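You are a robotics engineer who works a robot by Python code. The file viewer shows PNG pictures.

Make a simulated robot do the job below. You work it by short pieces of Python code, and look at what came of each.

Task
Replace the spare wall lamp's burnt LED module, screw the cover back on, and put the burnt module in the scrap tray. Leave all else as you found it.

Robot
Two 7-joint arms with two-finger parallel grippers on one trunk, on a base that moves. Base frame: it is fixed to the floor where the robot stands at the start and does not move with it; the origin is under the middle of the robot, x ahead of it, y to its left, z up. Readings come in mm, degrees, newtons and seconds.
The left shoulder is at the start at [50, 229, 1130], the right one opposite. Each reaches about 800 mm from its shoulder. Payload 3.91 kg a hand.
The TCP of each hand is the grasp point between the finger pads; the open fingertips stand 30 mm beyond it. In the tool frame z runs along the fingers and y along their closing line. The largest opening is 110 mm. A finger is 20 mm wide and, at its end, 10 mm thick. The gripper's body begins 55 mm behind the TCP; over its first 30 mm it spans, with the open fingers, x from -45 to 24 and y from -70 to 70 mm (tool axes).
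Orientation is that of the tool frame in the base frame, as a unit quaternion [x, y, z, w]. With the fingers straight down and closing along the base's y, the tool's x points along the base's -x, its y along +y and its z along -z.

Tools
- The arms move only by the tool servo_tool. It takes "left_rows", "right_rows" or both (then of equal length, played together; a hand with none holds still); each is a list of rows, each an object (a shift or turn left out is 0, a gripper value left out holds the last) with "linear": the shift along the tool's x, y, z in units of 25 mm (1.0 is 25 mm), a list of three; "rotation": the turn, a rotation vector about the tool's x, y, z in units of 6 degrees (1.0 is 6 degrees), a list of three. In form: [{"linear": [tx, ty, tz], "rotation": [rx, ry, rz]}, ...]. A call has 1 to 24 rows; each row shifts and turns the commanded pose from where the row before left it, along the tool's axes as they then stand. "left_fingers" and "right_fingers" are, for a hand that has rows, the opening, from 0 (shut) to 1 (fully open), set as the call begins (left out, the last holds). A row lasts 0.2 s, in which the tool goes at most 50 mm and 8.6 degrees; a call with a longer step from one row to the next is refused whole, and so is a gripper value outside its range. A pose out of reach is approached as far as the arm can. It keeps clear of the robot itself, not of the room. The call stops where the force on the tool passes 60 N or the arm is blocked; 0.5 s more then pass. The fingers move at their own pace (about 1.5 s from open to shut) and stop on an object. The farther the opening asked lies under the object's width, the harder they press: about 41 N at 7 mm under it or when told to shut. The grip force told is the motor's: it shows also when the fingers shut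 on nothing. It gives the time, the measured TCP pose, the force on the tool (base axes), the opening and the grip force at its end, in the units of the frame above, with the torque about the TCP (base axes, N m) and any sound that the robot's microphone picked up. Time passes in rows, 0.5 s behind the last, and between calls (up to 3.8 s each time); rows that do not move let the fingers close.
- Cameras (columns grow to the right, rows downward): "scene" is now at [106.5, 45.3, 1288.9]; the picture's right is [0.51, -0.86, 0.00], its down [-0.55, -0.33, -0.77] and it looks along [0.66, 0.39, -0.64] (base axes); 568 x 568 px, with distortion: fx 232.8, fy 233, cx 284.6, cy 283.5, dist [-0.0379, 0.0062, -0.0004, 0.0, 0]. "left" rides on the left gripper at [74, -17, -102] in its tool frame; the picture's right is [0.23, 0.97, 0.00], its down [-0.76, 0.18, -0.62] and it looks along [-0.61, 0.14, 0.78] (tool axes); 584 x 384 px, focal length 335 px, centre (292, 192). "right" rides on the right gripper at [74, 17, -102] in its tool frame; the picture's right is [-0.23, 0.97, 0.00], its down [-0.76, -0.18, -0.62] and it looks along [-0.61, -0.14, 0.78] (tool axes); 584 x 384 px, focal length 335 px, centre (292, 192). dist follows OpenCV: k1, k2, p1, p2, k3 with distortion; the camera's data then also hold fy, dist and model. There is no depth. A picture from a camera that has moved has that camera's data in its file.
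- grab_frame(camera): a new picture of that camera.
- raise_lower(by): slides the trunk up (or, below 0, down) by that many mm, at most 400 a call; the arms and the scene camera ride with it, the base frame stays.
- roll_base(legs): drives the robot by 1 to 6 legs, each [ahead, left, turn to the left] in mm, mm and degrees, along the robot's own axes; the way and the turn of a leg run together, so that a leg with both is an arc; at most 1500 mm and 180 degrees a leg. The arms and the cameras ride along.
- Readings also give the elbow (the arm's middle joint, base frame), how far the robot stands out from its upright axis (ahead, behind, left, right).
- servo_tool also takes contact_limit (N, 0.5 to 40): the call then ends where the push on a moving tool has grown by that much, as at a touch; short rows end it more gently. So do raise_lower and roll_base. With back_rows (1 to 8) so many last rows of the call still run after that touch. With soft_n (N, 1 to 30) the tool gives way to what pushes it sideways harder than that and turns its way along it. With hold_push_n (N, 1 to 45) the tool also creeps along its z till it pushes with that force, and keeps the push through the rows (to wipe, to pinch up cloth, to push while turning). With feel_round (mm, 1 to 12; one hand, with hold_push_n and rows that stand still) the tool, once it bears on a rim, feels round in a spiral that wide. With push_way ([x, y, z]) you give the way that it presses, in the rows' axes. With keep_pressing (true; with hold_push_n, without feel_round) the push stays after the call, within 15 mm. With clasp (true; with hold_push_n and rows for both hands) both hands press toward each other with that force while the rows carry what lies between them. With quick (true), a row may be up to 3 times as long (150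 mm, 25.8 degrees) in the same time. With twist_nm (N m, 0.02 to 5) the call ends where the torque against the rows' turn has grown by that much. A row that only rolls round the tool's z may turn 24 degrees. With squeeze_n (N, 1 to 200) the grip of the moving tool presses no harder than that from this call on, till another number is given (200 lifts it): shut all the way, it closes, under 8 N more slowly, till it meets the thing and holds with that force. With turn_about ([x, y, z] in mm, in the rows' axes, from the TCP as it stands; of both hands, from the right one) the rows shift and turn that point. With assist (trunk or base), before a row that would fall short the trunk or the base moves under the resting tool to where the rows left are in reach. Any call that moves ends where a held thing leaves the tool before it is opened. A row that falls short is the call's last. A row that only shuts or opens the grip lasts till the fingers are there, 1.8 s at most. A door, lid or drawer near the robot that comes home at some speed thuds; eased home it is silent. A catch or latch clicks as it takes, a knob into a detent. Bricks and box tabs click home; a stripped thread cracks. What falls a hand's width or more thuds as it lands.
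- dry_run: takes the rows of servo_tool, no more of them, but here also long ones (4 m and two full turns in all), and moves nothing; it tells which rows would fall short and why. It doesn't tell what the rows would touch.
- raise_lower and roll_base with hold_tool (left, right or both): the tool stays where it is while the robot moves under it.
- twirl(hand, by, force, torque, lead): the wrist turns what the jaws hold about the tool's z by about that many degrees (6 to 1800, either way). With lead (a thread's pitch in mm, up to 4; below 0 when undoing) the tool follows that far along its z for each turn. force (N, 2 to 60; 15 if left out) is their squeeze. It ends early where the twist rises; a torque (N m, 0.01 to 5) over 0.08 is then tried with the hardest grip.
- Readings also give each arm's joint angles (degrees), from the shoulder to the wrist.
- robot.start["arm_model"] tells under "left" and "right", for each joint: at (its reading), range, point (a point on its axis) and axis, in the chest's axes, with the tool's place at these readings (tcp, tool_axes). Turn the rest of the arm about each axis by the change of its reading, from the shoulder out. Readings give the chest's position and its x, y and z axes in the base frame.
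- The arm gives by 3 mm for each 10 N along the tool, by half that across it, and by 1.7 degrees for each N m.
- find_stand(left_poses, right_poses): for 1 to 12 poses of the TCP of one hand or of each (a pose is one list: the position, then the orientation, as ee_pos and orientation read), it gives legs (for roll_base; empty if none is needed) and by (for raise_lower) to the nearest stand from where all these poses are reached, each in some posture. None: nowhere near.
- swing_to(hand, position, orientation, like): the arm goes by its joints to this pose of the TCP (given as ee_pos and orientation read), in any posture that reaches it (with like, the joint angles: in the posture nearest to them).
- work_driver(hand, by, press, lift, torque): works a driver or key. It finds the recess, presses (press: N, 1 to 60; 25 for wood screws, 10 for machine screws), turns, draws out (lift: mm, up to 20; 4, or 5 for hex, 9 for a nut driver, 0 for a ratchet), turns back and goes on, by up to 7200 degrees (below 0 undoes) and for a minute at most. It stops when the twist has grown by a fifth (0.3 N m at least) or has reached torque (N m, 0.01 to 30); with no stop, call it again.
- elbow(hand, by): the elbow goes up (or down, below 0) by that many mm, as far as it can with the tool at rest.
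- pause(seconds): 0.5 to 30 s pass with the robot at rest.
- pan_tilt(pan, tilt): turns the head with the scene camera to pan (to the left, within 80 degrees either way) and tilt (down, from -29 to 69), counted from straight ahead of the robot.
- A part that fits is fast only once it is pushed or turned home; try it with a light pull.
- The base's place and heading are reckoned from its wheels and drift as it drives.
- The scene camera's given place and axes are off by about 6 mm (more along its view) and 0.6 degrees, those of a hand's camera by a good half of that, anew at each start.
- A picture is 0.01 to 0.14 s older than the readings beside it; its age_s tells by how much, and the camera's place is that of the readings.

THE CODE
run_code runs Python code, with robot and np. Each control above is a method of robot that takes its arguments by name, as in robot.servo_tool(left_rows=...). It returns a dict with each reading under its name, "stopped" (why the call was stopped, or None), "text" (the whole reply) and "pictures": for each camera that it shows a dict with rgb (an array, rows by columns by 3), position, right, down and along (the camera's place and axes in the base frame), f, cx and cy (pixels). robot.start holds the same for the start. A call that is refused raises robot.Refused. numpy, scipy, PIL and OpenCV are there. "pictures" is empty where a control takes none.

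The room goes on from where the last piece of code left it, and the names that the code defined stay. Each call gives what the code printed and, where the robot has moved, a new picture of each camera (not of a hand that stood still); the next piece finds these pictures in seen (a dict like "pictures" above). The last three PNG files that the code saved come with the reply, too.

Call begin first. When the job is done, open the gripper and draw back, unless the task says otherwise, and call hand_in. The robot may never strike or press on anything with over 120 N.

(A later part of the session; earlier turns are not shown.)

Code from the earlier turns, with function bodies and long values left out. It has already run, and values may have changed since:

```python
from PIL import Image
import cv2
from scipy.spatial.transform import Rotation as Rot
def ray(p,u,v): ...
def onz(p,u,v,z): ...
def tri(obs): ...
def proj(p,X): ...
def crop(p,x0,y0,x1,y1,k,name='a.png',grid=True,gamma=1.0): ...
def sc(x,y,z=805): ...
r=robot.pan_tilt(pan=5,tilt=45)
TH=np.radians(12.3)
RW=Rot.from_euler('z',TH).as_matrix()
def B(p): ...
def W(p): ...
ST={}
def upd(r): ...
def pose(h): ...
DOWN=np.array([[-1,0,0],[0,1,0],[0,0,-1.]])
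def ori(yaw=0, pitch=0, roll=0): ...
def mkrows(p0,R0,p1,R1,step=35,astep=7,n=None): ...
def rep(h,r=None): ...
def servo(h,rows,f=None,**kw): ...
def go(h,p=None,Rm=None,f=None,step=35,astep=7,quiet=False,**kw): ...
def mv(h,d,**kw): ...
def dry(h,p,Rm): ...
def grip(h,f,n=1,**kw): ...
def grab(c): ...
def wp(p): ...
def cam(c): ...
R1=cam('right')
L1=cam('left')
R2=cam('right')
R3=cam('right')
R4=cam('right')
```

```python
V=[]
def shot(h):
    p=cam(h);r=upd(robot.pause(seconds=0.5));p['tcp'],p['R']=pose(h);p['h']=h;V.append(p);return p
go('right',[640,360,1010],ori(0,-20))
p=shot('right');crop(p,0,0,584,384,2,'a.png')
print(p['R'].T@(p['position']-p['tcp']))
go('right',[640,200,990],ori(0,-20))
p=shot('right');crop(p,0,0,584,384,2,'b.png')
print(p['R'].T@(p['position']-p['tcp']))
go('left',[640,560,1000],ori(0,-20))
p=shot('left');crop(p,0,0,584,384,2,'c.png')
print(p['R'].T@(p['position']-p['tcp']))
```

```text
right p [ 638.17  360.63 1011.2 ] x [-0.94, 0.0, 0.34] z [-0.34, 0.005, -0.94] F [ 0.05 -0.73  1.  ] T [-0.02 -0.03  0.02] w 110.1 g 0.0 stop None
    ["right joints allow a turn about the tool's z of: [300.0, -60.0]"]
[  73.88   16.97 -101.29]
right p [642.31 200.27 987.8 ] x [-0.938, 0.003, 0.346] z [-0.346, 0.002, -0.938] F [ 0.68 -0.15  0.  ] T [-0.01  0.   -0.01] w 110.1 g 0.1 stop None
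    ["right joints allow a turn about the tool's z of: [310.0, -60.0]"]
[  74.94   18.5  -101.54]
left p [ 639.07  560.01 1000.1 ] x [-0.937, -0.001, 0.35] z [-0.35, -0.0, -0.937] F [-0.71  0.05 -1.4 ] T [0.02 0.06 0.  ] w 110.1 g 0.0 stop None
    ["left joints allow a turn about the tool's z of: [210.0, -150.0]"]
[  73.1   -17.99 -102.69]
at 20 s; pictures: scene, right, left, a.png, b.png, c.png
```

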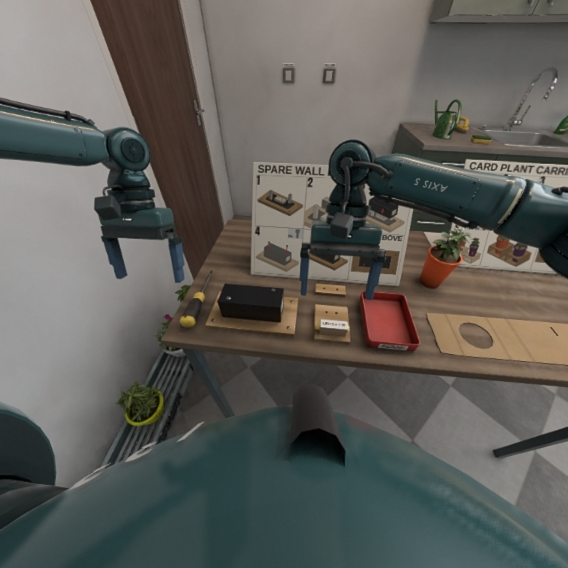

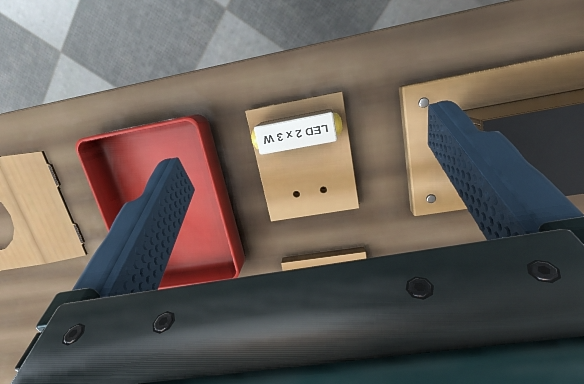

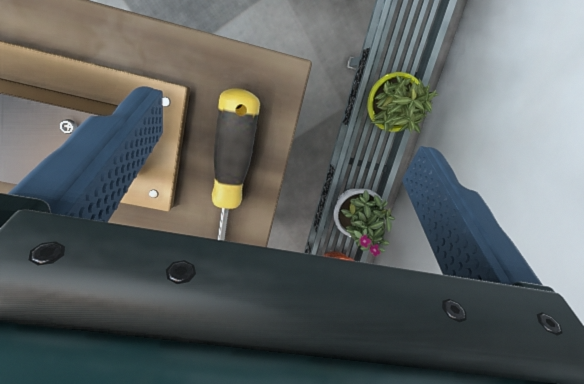

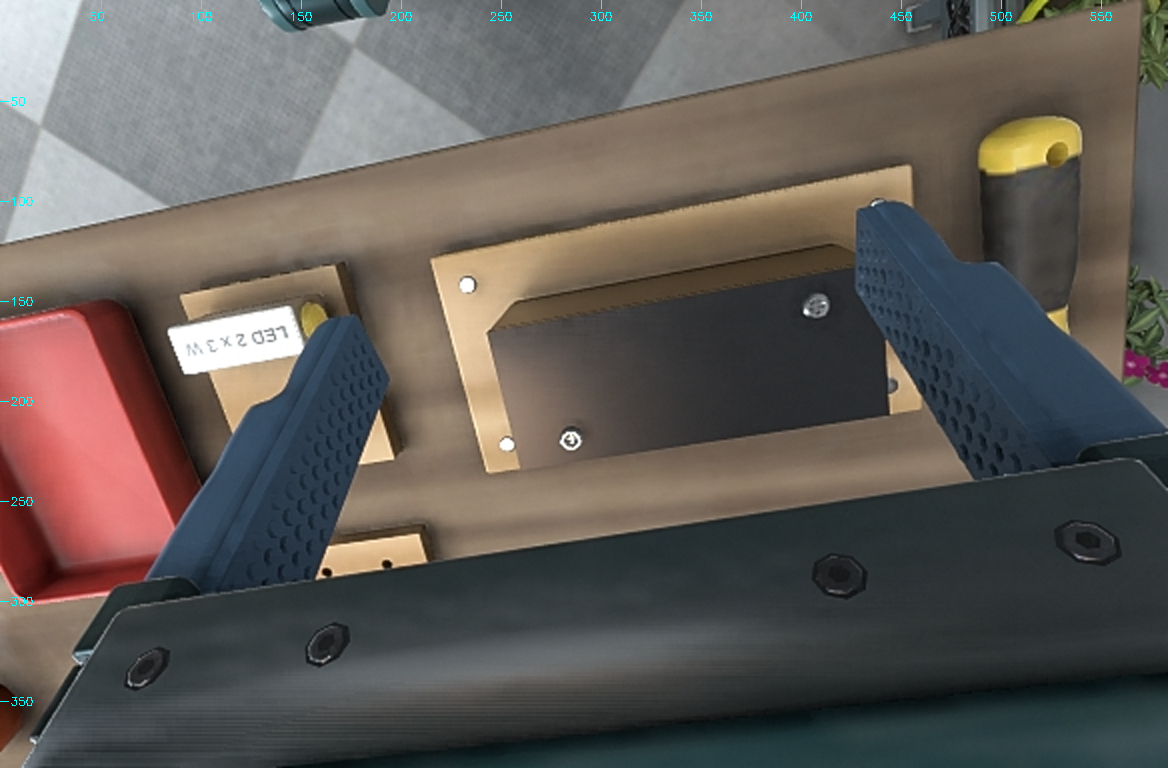

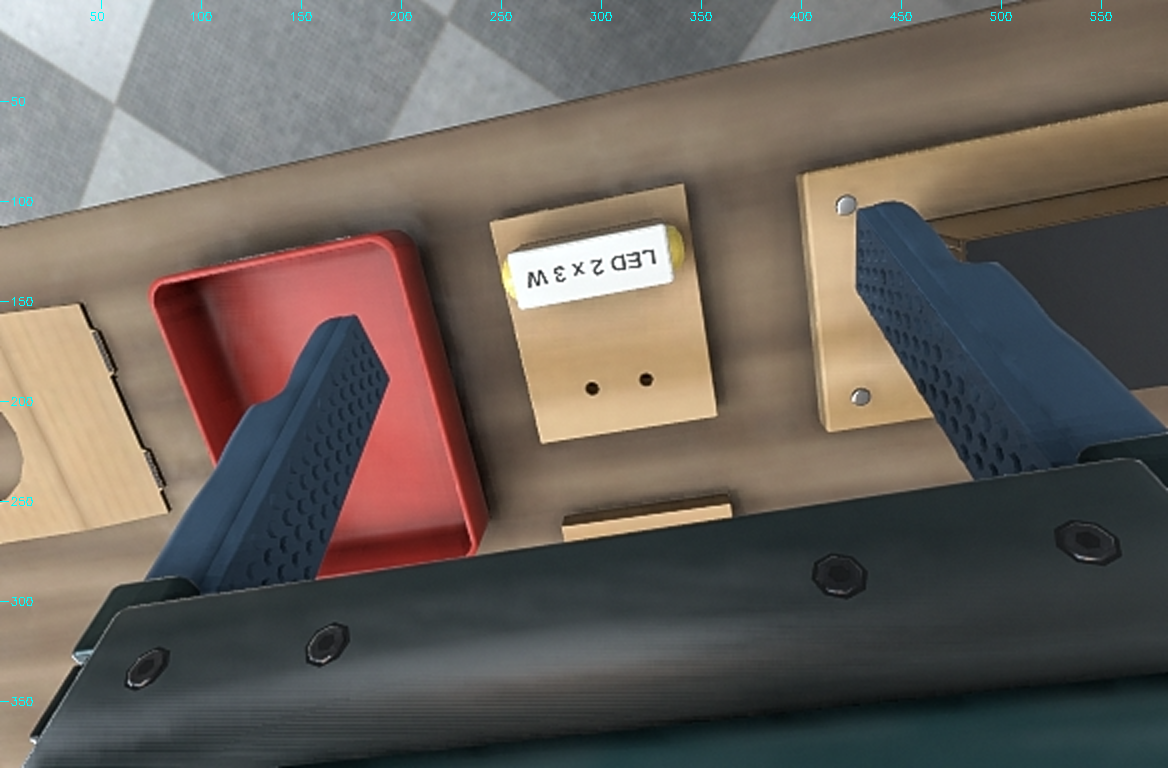

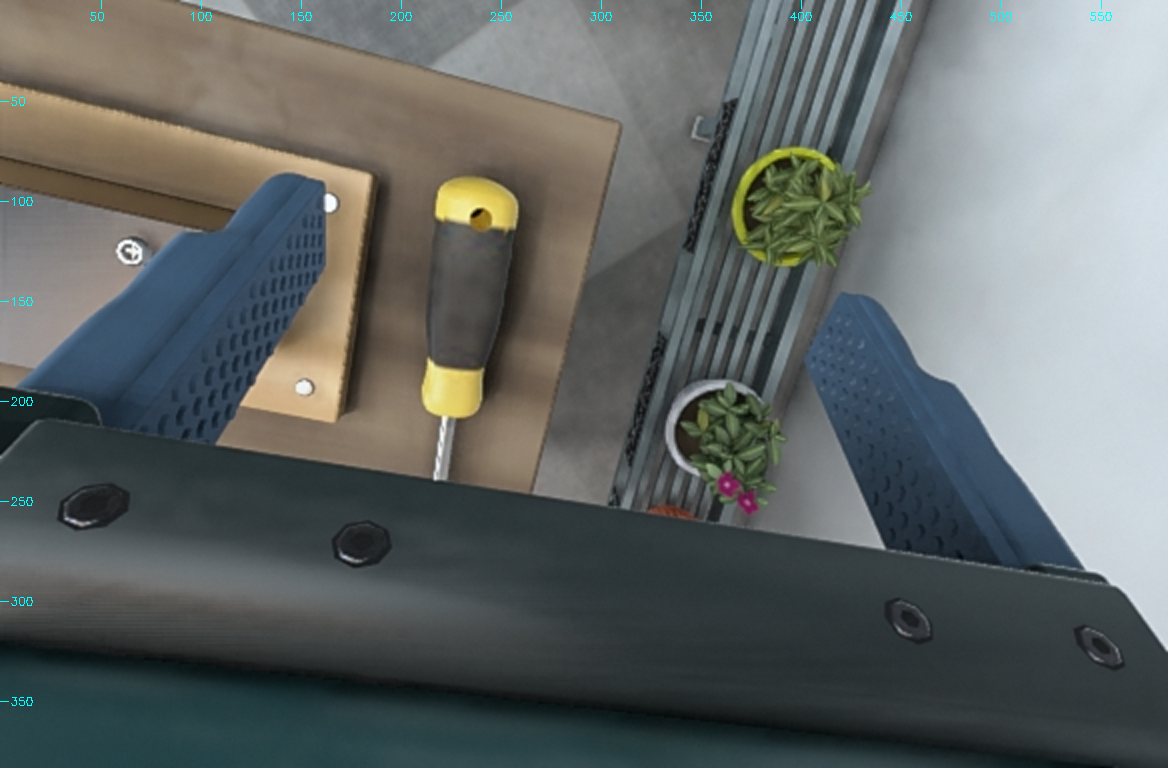

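```python
a,b,c=V[:3]
PT={}
def T(n,obs):
    X,e=tri(obs);PT[n]=X;print(n,X,e)
T('bFR',[(a,233.5,142),(b,422.5,102),(R1,301,52)])
T('bBR',[(a,253,221.5),(b,430,198),(R1,315.5,134.5)])
T('bBL',[(a,446,192),(c,151.5,193),(L1,19,142)])
T('bFL',[(a,438,102),(c,164.5,101),(R1,529,2)])
T('sR',[(a,285,219),(R1,368,137)])
T('sL',[(a,407.5,152),(R1,506,66),(c,64.5,125)])
T('mh1',[(b,295.5,194),(R1,201,134.5)])
T('mh2',[(b,322.5,189.5),(R1,224,130.5)])
T('sh1',[(a,163,286),(R1,222,196)])
T('sh2',[(a,193,282),(R1,252,192)])
T('tcorner',[(c,310,61),(a,570,0)])
T('hole',[(c,240,109),(a,528,77),(L1,62,75)])
go('left',[660,640,1050],ori(0,0),quiet=True)
views=[([600,330,990],ori(0,0)),([660,300,990],ori(30,-15)),([680,280,1000],ori(-25,-25)),([650,380,980],ori(60,-10)),([740,280,960],ori(0,-35)),([640,230,940],ori(0,-5)),([700,330,1000],ori(90,-15))]
for p_,R_ in views:
    go('right',p_,R_,quiet=True);shot('right')
def sheet(ps,name,pts=None,k=1):
    ims=[]
    for p in ps:
        im=p['rgb'].copy()
        if pts:
            for n,X in pts.items():
                q=proj(p,X)
                if np.all(np.abs(q)<2000): cv2.circle(im,(int(round(q[0])),int(round(q[1]))),8,(0,255,0),1)
        ims.append(im)
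    while len(ims)%2: ims.append(np.zeros_like(ims[0]))
    Image.fromarray(np.vstack([np.hstack(ims[i:i+2]) for i in range(0,len(ims),2)])).save(name)
sheet(V[3:],'a.png',PT)
```

```text
bFR [641.76 292.54 837.33] [0.2, 0.6, 0.4]
bBR [720.09 290.4  838.31] [0.3, 0.3, 0.4]
bBL [719.48 467.75 841.41] [3.3, 2.1, 1.5]
bFL [642.8  468.75 840.17] [1.2, 3.7, 2.5]
sR [699.86 332.53 895.98] [0.2, 0.2]
sL [662.65 426.8  900.83] [1.8, 1.6, 3.3]
mh1 [695.48 181.02 836.93] [0.1, 0.1]
mh2 [695.87 204.63 837.76] [0.3, 0.3]
sh1 [782.05 168.19 825.6 ] [0.3, 0.3]
sh2 [780.63 205.72 829.99] [0.1, 0.1]
tcorner [587.07 577.54 823.31] [3.4, 3.4]
hole [633.72 529.34 853.06] [2.1, 4.0, 2.0]
at 39 s; pictures: scene, right, left, a.png
```

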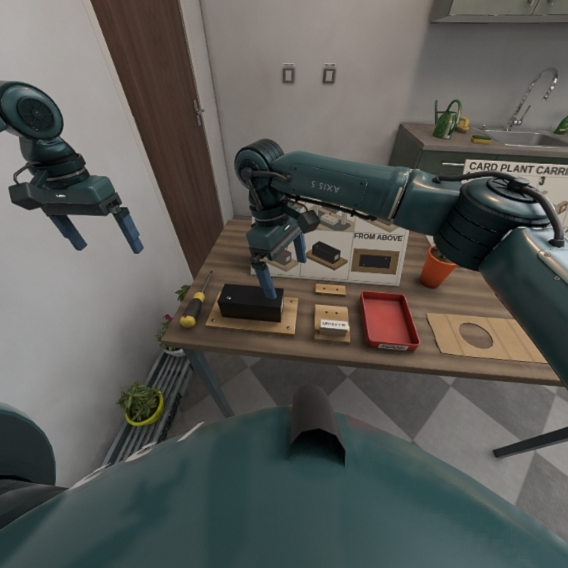

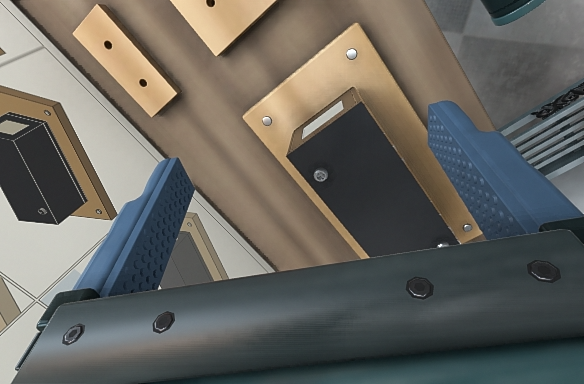

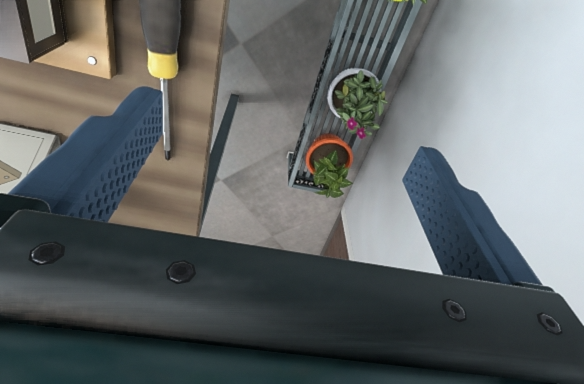

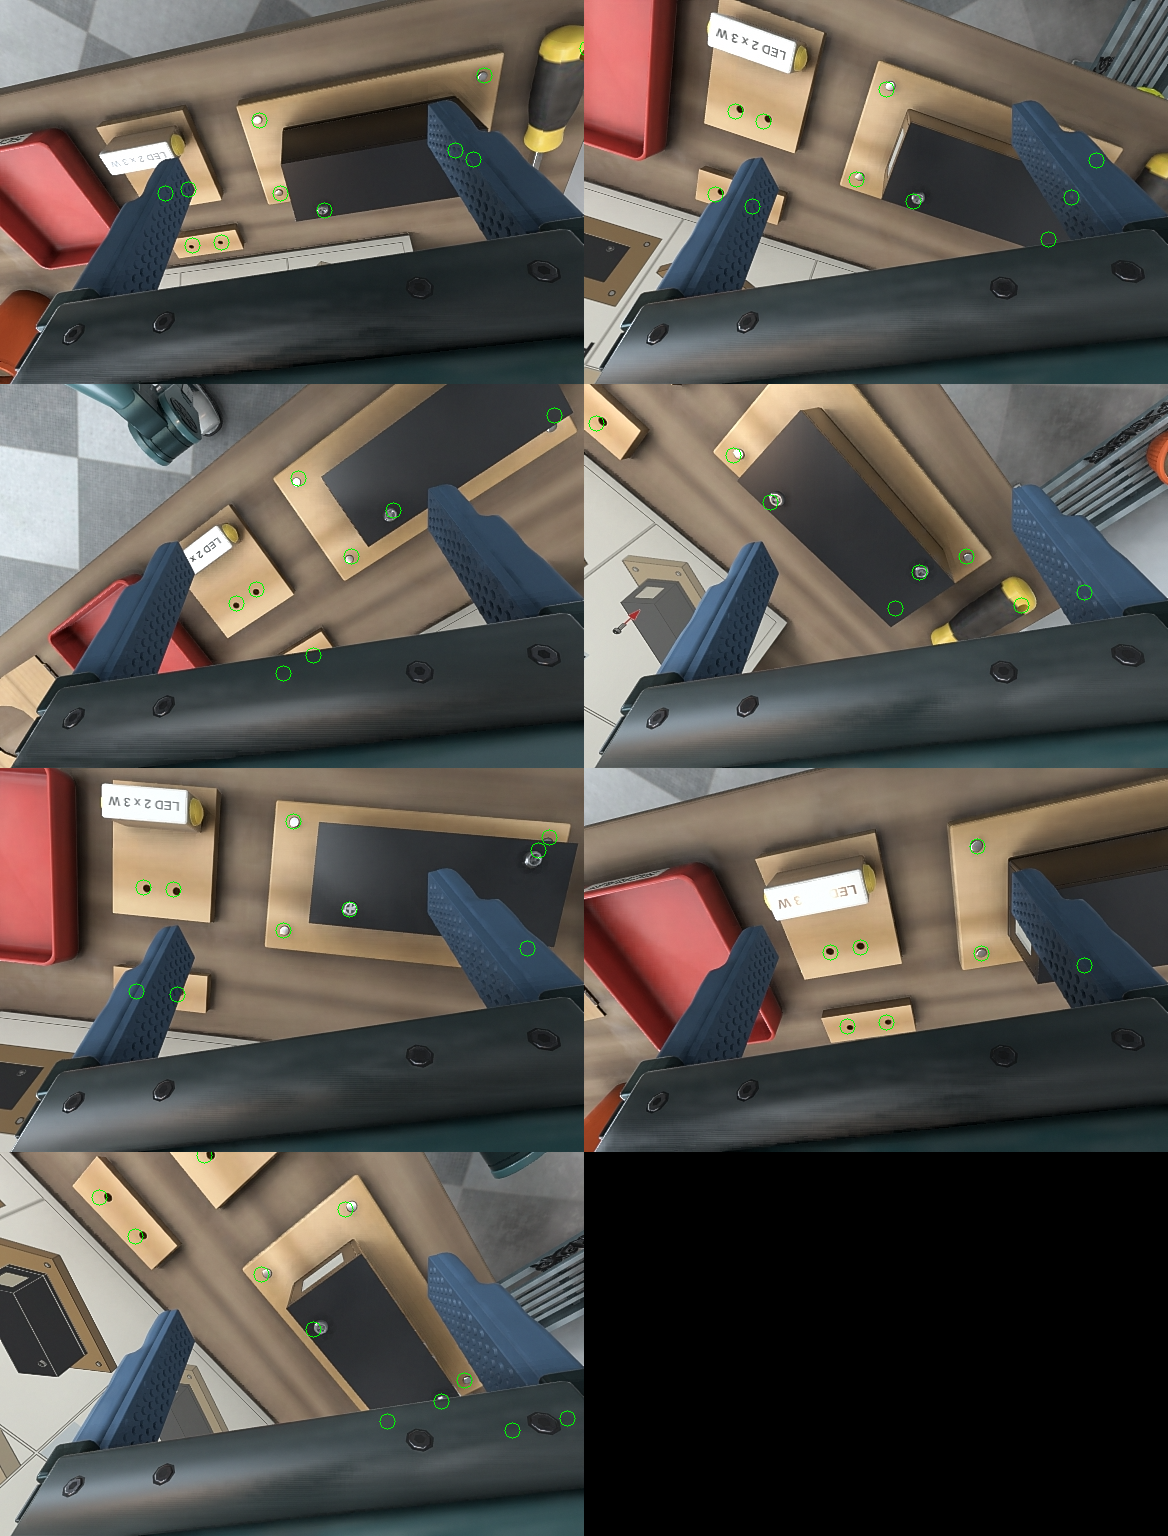

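```python
go('right',[620,30,1050],ori(0,0),quiet=True)
views=[([680,500,1000],ori(0,-15)),([610,420,990],ori(0,0)),([660,430,990],ori(-35,-15)),([680,380,1000],ori(25,-25)),([660,340,980],ori(-60,-10)),([740,350,970],ori(0,-35)),([650,290,970],ori(-10,-5)),([700,400,1000],ori(-90,-15))]
n0=len(V)
for p_,R_ in views:
    r=go('left',p_,R_,quiet=True);shot('left')
    if r['stopped']: print(r['text']);break
sheet(V[n0:],'a.png',PT)
```

```text
at 52 s; pictures: scene, right, left, a.png
```

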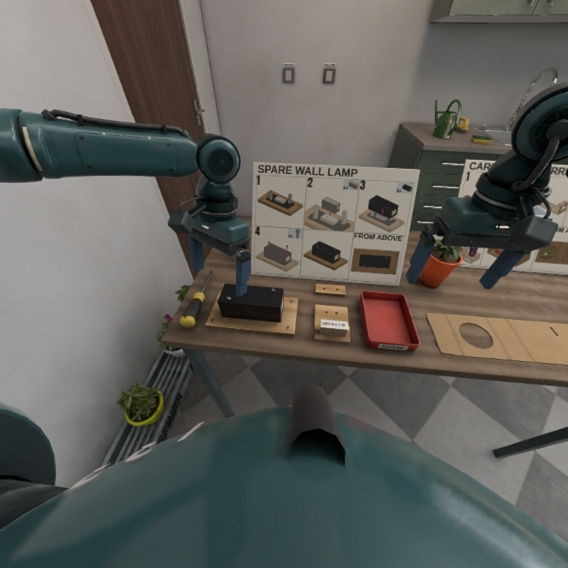

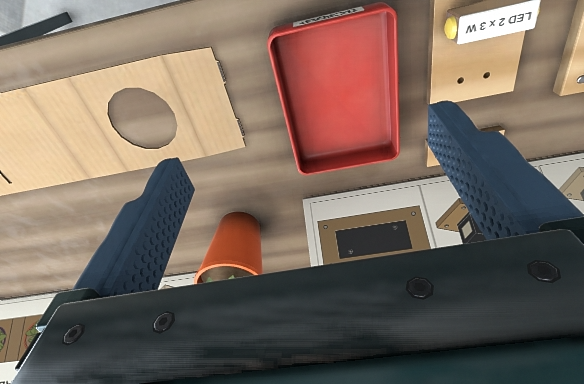

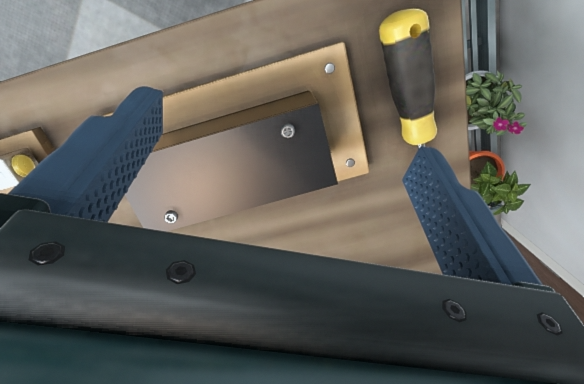

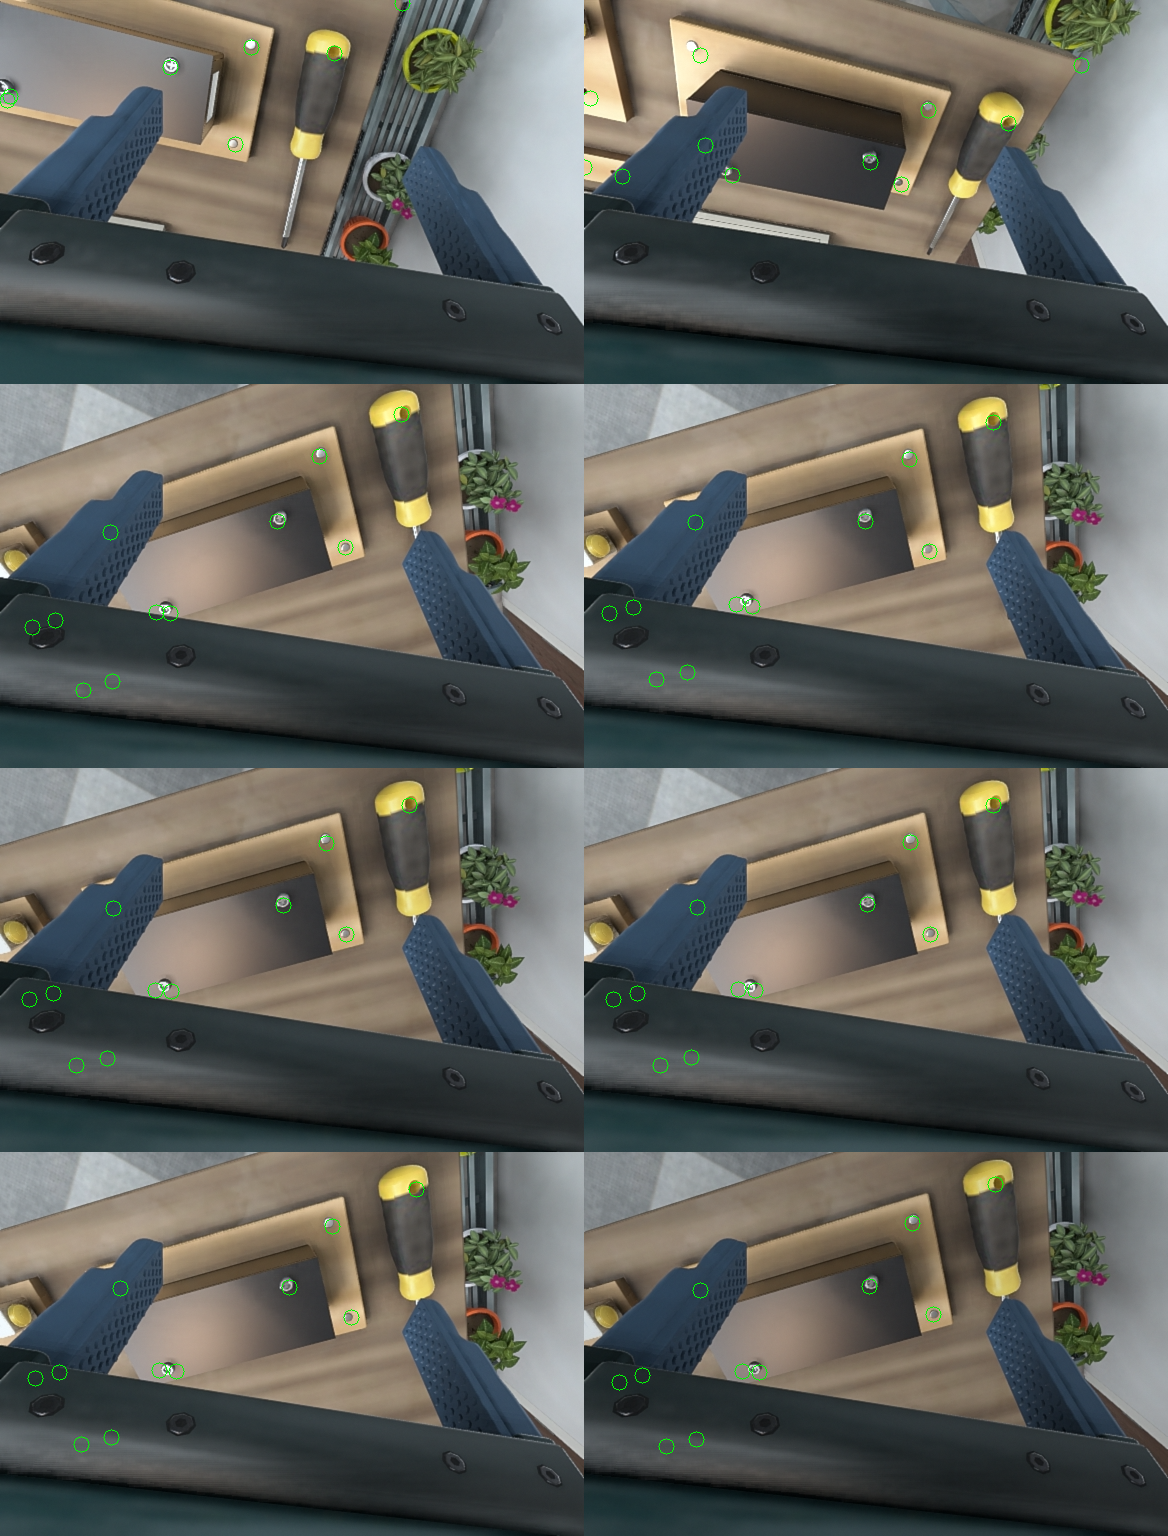

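```python
print(r['text'])
for p in V[n0:]: print(p['tcp'],p['R'][:,0],p['R'][:,2])
dry('left',[680,380,1000],ori(25,-25))
```

```text
time: 51.0
left_ee_pos: [548.2, 557.5, 990.6]
left_orientation: [0.153, 0.981, 0.015, -0.115]
left_force: [-0.8, 0.1, 0.7]
left_torque: [-0.02, 0.02, -0.03]
left_width: 110.1
left_gripper_force: 0.1
left_joint angles: [-66.0, 146.8, 65.8, 96.8, 115.3, -89.5, 26.7]
left_elbow: [367.8, 741.8, 1232.0]
left hand out of reach, approached as far as the arm can: row 1 (row 1: joint 1, 2 at its end (1 is at the shoulder); short by 6.0 mm and 6.0 degrees)
right_ee_pos: [597.7, 160.8, 1052.2]
right_orientation: [-0.104, 0.995, 0.001, 0.002]
right_force: [0.4, -0.7, -1.0]
right_torque: [-0.02, 0.0, 0.03]
right_width: 110.1
right_gripper_force: 0.0
right_joint angles: [105.5, 56.0, -87.3, 113.7, -75.7, 100.4, -120.5]
right_elbow: [485.1, -114.3, 1183.2]
left joints allow a turn about the tool's z of: [190.0, -140.0]
trunk travel left (down, up): [-350.0, 153.0]
robot x, y, heading: [156.3, 303.4, 12.3]
stands out: [528.0, 295.0, 454.0, 537.0]
chest position: [158.6, 301.6, 1131.3]
chest axes: [[0.9773, 0.212, 0.0], [-0.212, 0.9773, 0.0], [0.0, 0.0, 1.0]]
head pan, tilt: [4.9, 45.0]
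[ 680.56  499.18 1002.4 ] [-0.97  0.01  0.26] [-0.26  0.   -0.97]
[611.47 420.29 989.2 ] [-1.  0. -0.] [ 0. -0. -1.]
[655.39 431.59 988.5 ] [-0.83  0.51  0.24] [-0.2   0.13 -0.97]
[656.33 430.77 989.1 ] [-0.85  0.47  0.24] [-0.21  0.11 -0.97]
[654.81 429.87 990.3 ] [-0.85  0.47  0.24] [-0.21  0.12 -0.97]
[654.81 429.87 990.3 ] [-0.85  0.47  0.24] [-0.21  0.12 -0.97]
[653.85 427.83 990.6 ] [-0.85  0.47  0.24] [-0.21  0.11 -0.97]
[654.38 427.92 990.5 ] [-0.84  0.49  0.23] [-0.2   0.11 -0.97]
left hand would fall short: row 1, 2, 3, 4, 5, 6, 8, 10, 12 (row 1: joint 1, 2 at its end (1 is at the shoulder); short by 4.0 mm and 2.0 degrees; another posture of the arm reaches the last pose; with assist the robot looks for a place from which the rows are in reach)
at 52 s; pictures: scene
```

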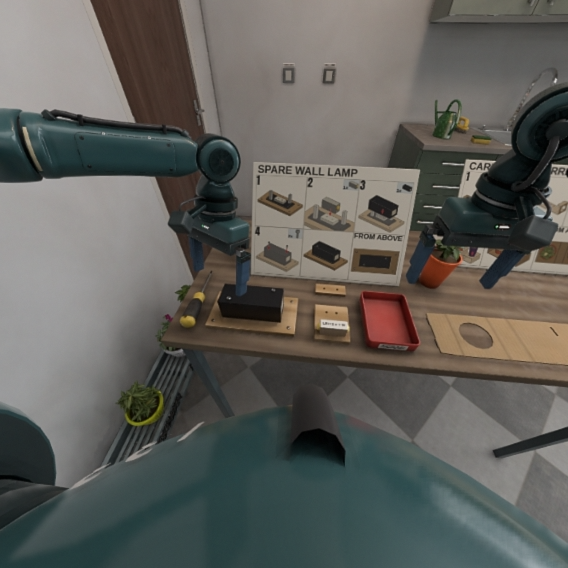

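```python
def quat(Rm): return Rot.from_matrix(RW@Rm).as_quat().tolist()
def swing(h,p,Rm,like=None):
    a=dict(hand=h,position=B(p).tolist(),orientation=quat(Rm))
    if like is not None: a['like']=list(like)
    r=upd(robot.swing_to(**a));rep(h,r);print(ST[h+'_joint angles'],W(ST[h+'_elbow']));return r
go('left',[600,600,1080],ori(-20,0))
go('left',[540,620,1150],ori(0,0));print(ST['left_joint angles'],W(ST['left_elbow']))
```

```text
left p [ 600.57  599.83 1078.9 ] x [-0.94, 0.342, -0.004] z [0.002, -0.007, -1.0] F [-0.54 -0.6  -0.1 ] T [-0.   -0.01  0.03] w 110.1 g 0.2 stop None
    ["left joints allow a turn about the tool's z of: [190.0, -170.0]"]
left p [ 538.19  620.29 1152.4 ] x [-1.0, -0.002, -0.002] z [0.002, -0.0, -1.0] F [-0.34  0.79  0.1 ] T [-0.   -0.02  0.  ] w 110.1 g 0.1 stop None
    ["left joints allow a turn about the tool's z of: [210.0, -130.0]"]
[-24.6, 105.7, 58.9, 113.6, 118.5, -113.0, 40.7] [ 321.66  784.28 1216.6 ]
at 54 s; pictures: scene, left
```

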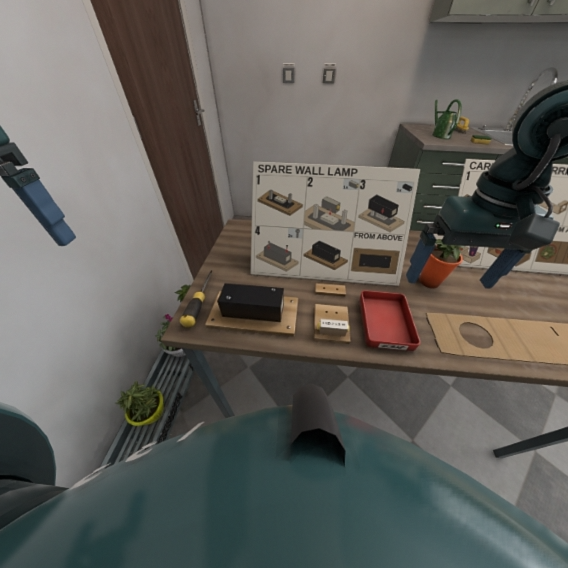

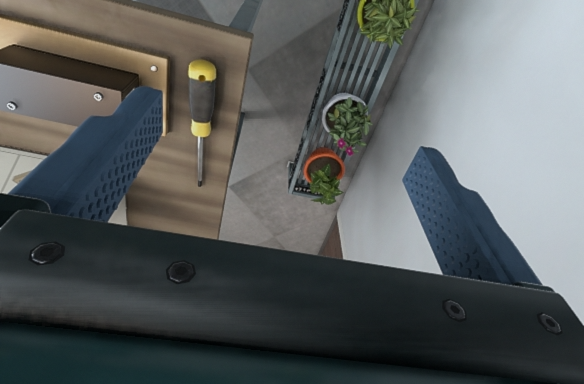

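```python
from scipy.optimize import least_squares
AM=robot.start['arm_model']
def fk(h,q,chest=None):
    m=AM[h];Rm=np.eye(3);t=np.zeros(3);pts=[]
    for i in range(7):
        a=np.array(m['axis'][i]);a=a/np.linalg.norm(a);pt=np.array(m['point'][i])
        pts.append(Rm@pt+t)
        Ri=Rot.from_rotvec(a*np.radians(q[i]-m['at'][i])).as_matrix()
        t=t+Rm@(pt-Ri@pt);Rm=Rm@Ri
    C=RW.T@np.array(ST['chest axes']).T;c=W(ST['chest position'])
    if chest is not None: c=c+np.array(chest)
    return C@(Rm@np.array(m['tcp'])+t)+c, C@Rm@np.array(m['tool_axes']).T,[C@x+c for x in pts]
def ik(h,p,Rm,q0,chest=None,w=0.02):
    rg=np.array(AM[h]['range']);q0=np.clip(q0,rg[:,0]+.1,rg[:,1]-.1)
    def f(q):
        P,Q,_=fk(h,q,chest);return np.r_[P-p,np.degrees(Rot.from_matrix(Rm.T@Q).as_rotvec())*3,(q-q0)*w]
    o=least_squares(f,q0,bounds=(rg[:,0],rg[:,1]));return o.x,np.linalg.norm(o.fun[:6])
print(fk('left',ST['left_joint angles'])[0],fk('right',ST['right_joint angles'])[0],pose('right')[0])
q,e=ik('left',np.array([600,600,1100.]),ori(),np.array([110,50,-90,110,115,-100,30.]));print(q,e)
q0=np.array(ST['left_joint angles'])
for t in np.linspace(0,1,7):
    P,Q,pts=fk('left',q0+(q-q0)*t);print(P,Q[:,2],pts[3])
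```

```text
[ 537.98  619.96 1152.21] [ 618.07   29.35 1052.16] [ 618.16   29.9  1052.3 ]
[ 116.     70.15  -90.16  109.44  107.1  -109.7    42.32] 0.0026765688648290324
[ 537.98  619.96 1152.21] [ 0. -0. -1.] [ 319.52  783.74 1215.94]
[ 527.61  657.19 1138.11] [ 0.02 -0.06 -1.  ] [ 286.21  793.56 1192.31]
[ 527.98  671.36 1114.17] [ 0.03 -0.16 -0.99] [ 277.5   799.05 1158.71]
[ 542.21  661.93 1092.14] [ 0.02 -0.23 -0.97] [ 293.64  799.54 1131.2 ]
[ 564.28  637.06 1081.59] [-0.   -0.24 -0.97] [ 326.02  795.09 1123.28]
[ 585.36  611.13 1084.81] [-0.02 -0.16 -0.99] [ 360.02  786.42 1141.47]
[ 600.  600. 1100.] [-0.  0. -1.] [ 379.77  774.69 1183.32]
at 54 s; pictures: none, as the robot has not moved
```

```python
swing('left',[600,600,1100],ori(),q)
del V[n0+3:]
for p_,R_ in views[3:]:
    r=go('left',p_,R_,quiet=True)
    if r['stopped'] or 'out of reach' in r['text']: print(r['text']);break
    shot('left')
sheet(V[n0+3:],'a.png',PT)
```

```text
left p [ 600.    600.06 1099.9 ] x [-1.0, 0.0, 0.004] z [-0.004, -0.004, -1.0] F [-0.03  0.31 -0.1 ] T [ 0.03 -0.07  0.05] w 110.1 g 0.0 stop None
[111.6, 70.4, -85.4, 109.7, 106.4, -110.7, 42.7] [ 382.03  777.16 1179.7 ]
at 74 s; pictures: scene, left, a.png
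```

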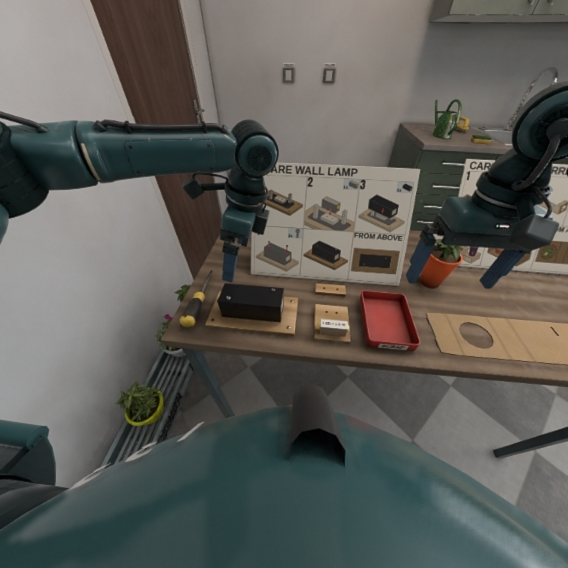

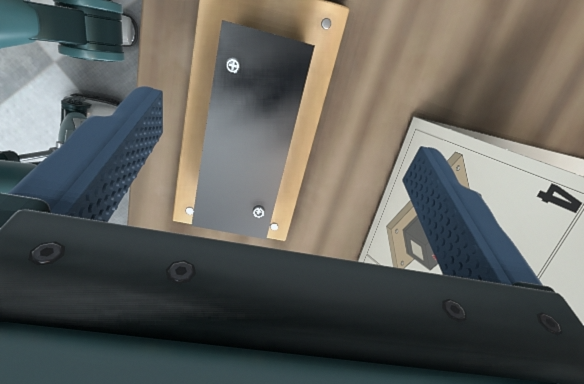

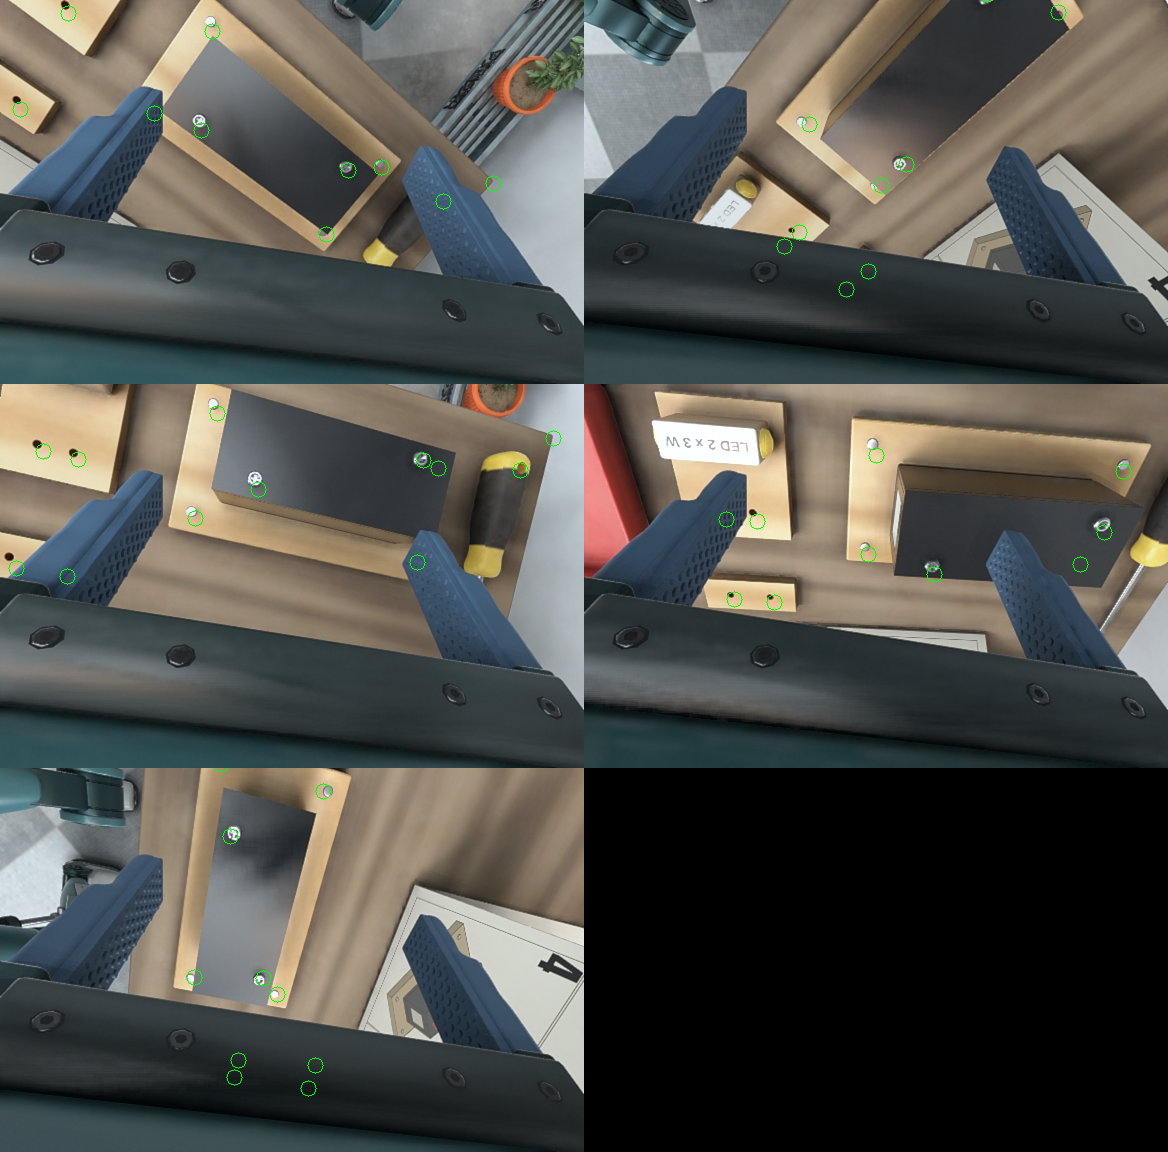

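```python
print(len(V))
OB={0:dict(bFR=(233.5,142),bBR=(253,221.5),sR=(285,219),sL=(407.5,152),sh1=(163,286),sh2=(193,282)),
1:dict(bFR=(422.5,102),bBR=(430,198),mh1=(295.5,194),mh2=(322.5,189.5)),
2:dict(bBL=(151.5,193),sL=(64.5,125)),
3:dict(bFR=(257,120),bBR=(279,192),bFL=(482,76),sR=(323,210),sh1=(191,246),sh2=(221,242)),
4:dict(bFR=(306,86),bBR=(275,177),sR=(333,198),mh1=(155,109),mh2=(183,119),sh1=(136,192)),
5:dict(bFR=(296,97),bBR=(349,175),sR=(390,130),mh1=(236,221),mh2=(256,208)),
6:dict(bBR=(154,70),sR=(191,115),sL=(336,188),bFL=(384,172),sh2=(18,38)),
7:dict(bFR=(294,54),bBR=(283,162),sR=(349,141),sL=(533,91),mh1=(146,120),mh2=(176,123)),
8:dict(bFR=(393,78),bBR=(397,185),mh1=(246,183),mh2=(276,178),sh1=(266,259),sh2=(304,254)),
9:dict(bFR=(351,54),bBR=(266,121),sR=(320,175),bFL=(467,228),sh1=(108,45),sh2=(143,83)),
10:dict(bFL=(250,44),bBL=(233,143),sL=(170,65)),
11:dict(bFR=(107,46),bFL=(344,106),bBL=(314,182),sL=(285,158)),
12:dict(bFL=(320,69),bBL=(345,164),sL=(279,134)),
13:dict(bFR=(210,21),sR=(198,120),sL=(346,167),sh2=(16,100),mh2=(65,5)),
14:dict(bFR=(217,122),sR=(315,163)),
15:dict(bFR=(213,20),bBR=(191,127),sR=(254,94),sL=(421,75),mh1=(37,60),mh2=(73,69),sh1=(9,173)),
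16:dict(bFR=(288,59),bBR=(280,163),sR=(347,183),sL=(517,140),bFL=(539,81),sh1=(147,211),sh2=(188,213)),
17:dict(sL=(233,65),sR=(258,212),bBL=(326,23),bFR=(190,211),bBR=(274,226))}
def refine(p,u,v,n):
    g=p['rgb'].astype(float)
    if n[1]=='h':
        for it in range(3):
            x0,y0=int(round(u)),int(round(v));w=g[max(0,y0-6):y0+7,max(0,x0-6):x0+7].mean(2)
            if w.shape!=(13,13): return u,v
            bg=np.percentile(w,80);m=np.clip((bg*0.8-w)/(bg*0.8-w.min()*1.3-10),0,1)
            yy,xx=np.mgrid[-6:7,-6:7];u,v=x0+(m*xx).sum()/m.sum(),y0+(m*yy).sum()/m.sum()
    return u,v
for i in OB:
    for n in OB[i]: OB[i][n]=refine(V[i],*OB[i][n],n)
def tiles(items,name,r=12,k=5,cols=10):
    T_=[]
    for p,u,v,lab in items:
        M=np.array([[k,0,k*r-k*u],[0,k,k*r-k*v]],float)
        t=cv2.warpAffine(p['rgb'],M,(2*r*k,2*r*k),flags=cv2.INTER_CUBIC)
        cv2.drawMarker(t,(r*k,r*k),(255,0,0),cv2.MARKER_CROSS,10,1);cv2.putText(t,lab,(2,12),0,.4,(0,255,0),1);T_.append(t)
    while len(T_)%cols: T_.append(np.zeros_like(T_[0]))
    Image.fromarray(np.vstack([np.hstack(T_[i:i+cols]) for i in range(0,len(T_),cols)])).save(name)
tiles([(V[i],*OB[i][n],f'{i}{n}') for i in OB for n in OB[i]],'a.png')
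def corr(p,c):
    A=np.array([p['right'],p['down'],p['along']]).T
    A2=A@Rot.from_rotvec(np.radians(c[3:6])).as_matrix()
    q=dict(p);q['position']=p['position']+A@c[:3];q['right'],q['down'],q['along']=A2.T
    if len(c)>6: q['f']=p['f']*(1+c[6]/100)
    return q
def BA():
    names=sorted({n for i in OB for n in OB[i]});ids=list(OB)
    x0=np.r_[np.zeros(14),np.concatenate([PT[n] for n in names]),np.zeros(6*len(ids))]
    def f(x):
        C={'left':x[:7],'right':x[7:14]};P=x[14:14+3*len(names)].reshape(-1,3);E=x[14+3*len(names):].reshape(-1,6)
        res=[]
        for j,i in enumerate(ids):
            q=corr(corr(V[i],C[V[i]['h']]),E[j])
            for n,uv in OB[i].items(): res+=list((proj(q,P[names.index(n)])-uv)/0.6)
        return np.r_[res,(E/[.7,.7,.7,.15,.15,.15]).ravel(),x[:14]/np.tile([3,3,4,.5,.5,.5,.5],2)]
    o=least_squares(f,x0);x=o.x
    cov=np.linalg.inv(o.jac.T@o.jac);sd=np.sqrt(np.diag(cov))
    nn=sum(len(OB[i]) for i in ids)*2
    print('rms px',np.sqrt(np.mean(o.fun[:nn]**2))*.6,'pose sd',x[14+3*len(names):].reshape(-1,6).std(0))
    print(x[:7],sd[:7]);print(x[7:14],sd[7:14])
    for j,n in enumerate(names): PT[n]=x[14+3*j:17+3*j];print(n,PT[n],sd[14+3*j:17+3*j])
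    return {'left':x[:7],'right':x[7:14]}
CAL=BA()
```

```text
18
rms px 0.4570253870310367 pose sd [0.38 0.38 0.39 0.09 0.1  0.09]
[-0.21  2.2   3.04  0.21  0.03 -0.05 -0.03] [0.76 0.92 1.63 0.18 0.16 0.16 0.45]
[-3.26  0.19 -3.44  0.52 -0.09  0.09  0.47] [0.85 0.92 1.64 0.16 0.17 0.17 0.42]
bBL [722.   466.51 836.11] [0.78 0.67 1.86]
bBR [717.72 287.25 836.41] [0.59 0.58 1.43]
bFL [642.3  468.39 837.09] [0.61 0.66 1.47]
bFR [638.1  289.4  836.92] [0.49 0.53 1.36]
mh1 [693.01 176.37 833.1 ] [0.73 0.92 1.6 ]
mh2 [693.66 200.25 832.96] [0.68 0.82 1.56]
sL [663.44 426.39 896.2 ] [0.49 0.51 1.29]
sR [696.97 329.58 896.6 ] [0.48 0.49 1.29]
sh1 [774.69 169.27 832.49] [1.   1.06 1.7 ]
sh2 [776.17 203.63 831.41] [1.05 0.95 1.77]
at 74 s; pictures: a.png
```

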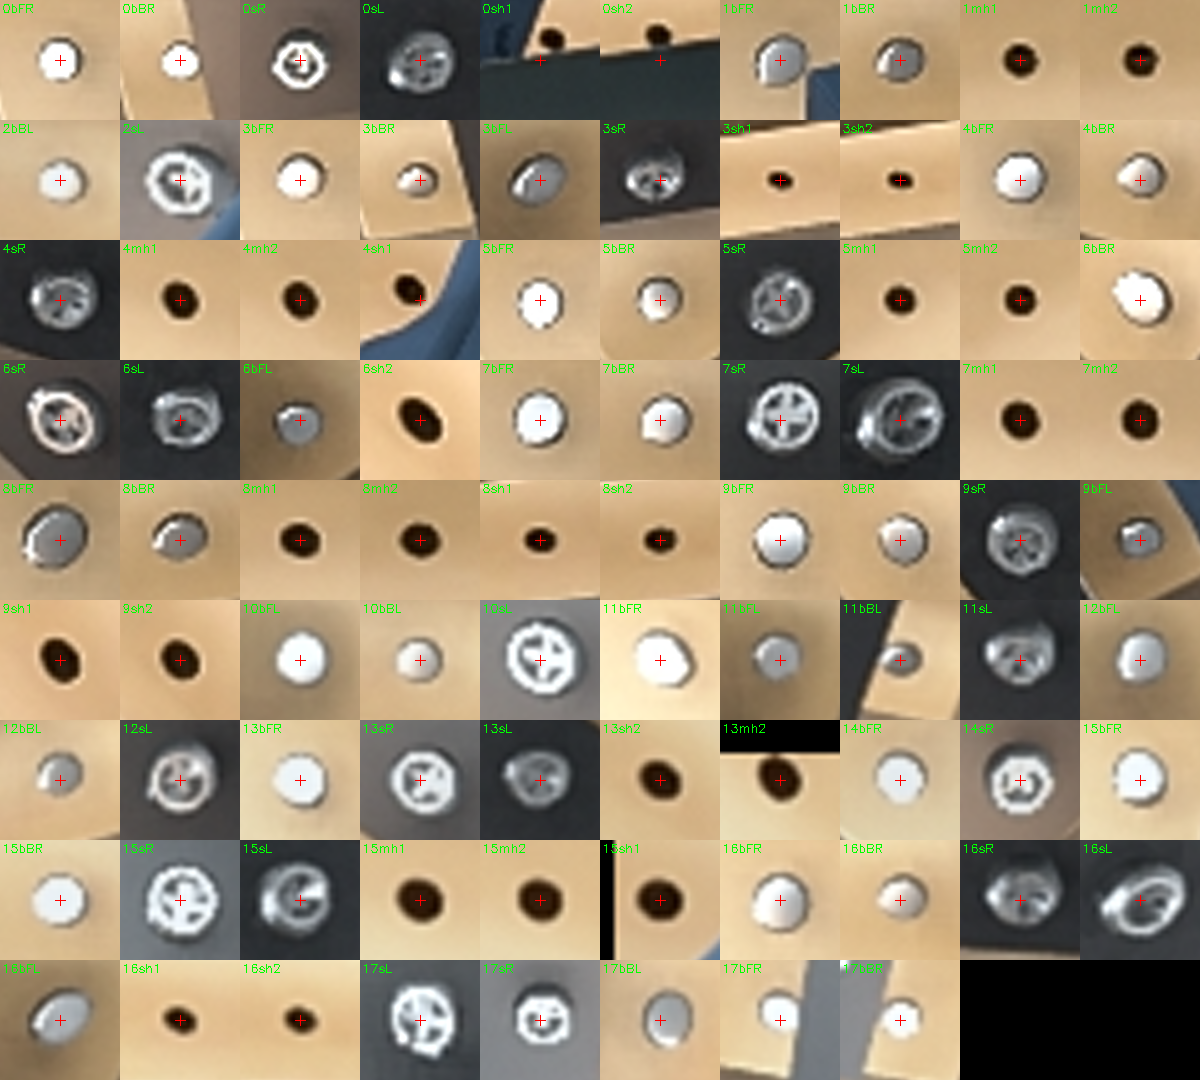

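```python
OB[0]['sh1']=(161.3,282+4) if False else (OB[0]['sh1'][0]+2.4,OB[0]['sh1'][1]-4.2)
OB[0]['sh2']=(OB[0]['sh2'][0]-0.4,OB[0]['sh2'][1]-4.9)
OB[4]['sh1']=(OB[4]['sh1'][0]-2.1,OB[4]['sh1'][1]-2.0)
OB[12]['bBL']=(345,162.8);OB[17]['bFR']=(189.7,209.3)
CAL=BA()
def C(p): return corr(p,CAL[p['h']])
def look(h):
    p=cam(h);p['h']=h;q=C(p);q['tcp'],q['R']=pose(h);return q
go('left',[680,560,960],ori(0,-15))
D1=look('left');crop(D1,150,0,400,260,4,'a.png')
go('left',[705,520,930],ori(-80,-10))
D2=look('left');crop(D2,0,0,584,300,2,'b.png')
go('left',[690,520,960],ori(80,-10))
D3=look('left');crop(D3,0,0,584,300,2,'c.png')
```

```text
rms px 0.26306065394359607 pose sd [0.37 0.33 0.28 0.05 0.08 0.06]
[-0.54  1.6   3.28  0.09  0.04  0.05 -0.  ] [0.76 0.92 1.63 0.18 0.16 0.16 0.45]
[-3.02 -1.27 -2.38  0.26 -0.15  0.16  0.12] [0.85 0.91 1.64 0.16 0.17 0.17 0.41]
bBL [721.93 466.17 835.92] [0.78 0.67 1.86]
bBR [717.54 287.11 836.5 ] [0.59 0.58 1.43]
bFL [642.5  468.15 837.12] [0.61 0.66 1.47]
bFR [638.02 289.42 836.51] [0.49 0.53 1.35]
mh1 [692.75 176.51 832.9 ] [0.73 0.92 1.6 ]
mh2 [693.38 200.37 832.8 ] [0.68 0.82 1.55]
sL [663.44 426.12 895.95] [0.49 0.5  1.29]
sR [696.75 329.39 896.42] [0.47 0.49 1.28]
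sh1 [774.22 168.83 831.68] [1.   1.06 1.71]
sh2 [774.9  203.72 831.94] [1.05 0.95 1.77]
left p [679.11 560.6  958.6 ] x [-0.966, -0.003, 0.258] z [-0.258, -0.005, -0.966] F [ 0.37 -0.18  0.4 ] T [-0.   -0.01  0.01] w 110.1 g 0.1 stop None
    ["left joints allow a turn about the tool's z of: [210.0, -140.0]"]
left p [706.25 517.94 930.3 ] x [-0.166, 0.971, 0.174] z [-0.031, 0.171, -0.985] F [-0.57 -0.28 -0.1 ] T [-0.01 -0.01  0.03] w 110.1 g 0.0 stop None
    ["left joints allow a turn about the tool's z of: [140.0, -200.0]"]
left p [688.8  521.95 960.2 ] x [-0.17, -0.97, 0.175] z [-0.028, -0.172, -0.985] F [-0.03  0.31  1.  ] T [ 0.    0.   -0.02] w 110.1 g 0.0 stop None
    ["left joints allow a turn about the tool's z of: [290.0, -50.0]"]
at 84 s; pictures: scene, left, a.png, b.png, c.png
```

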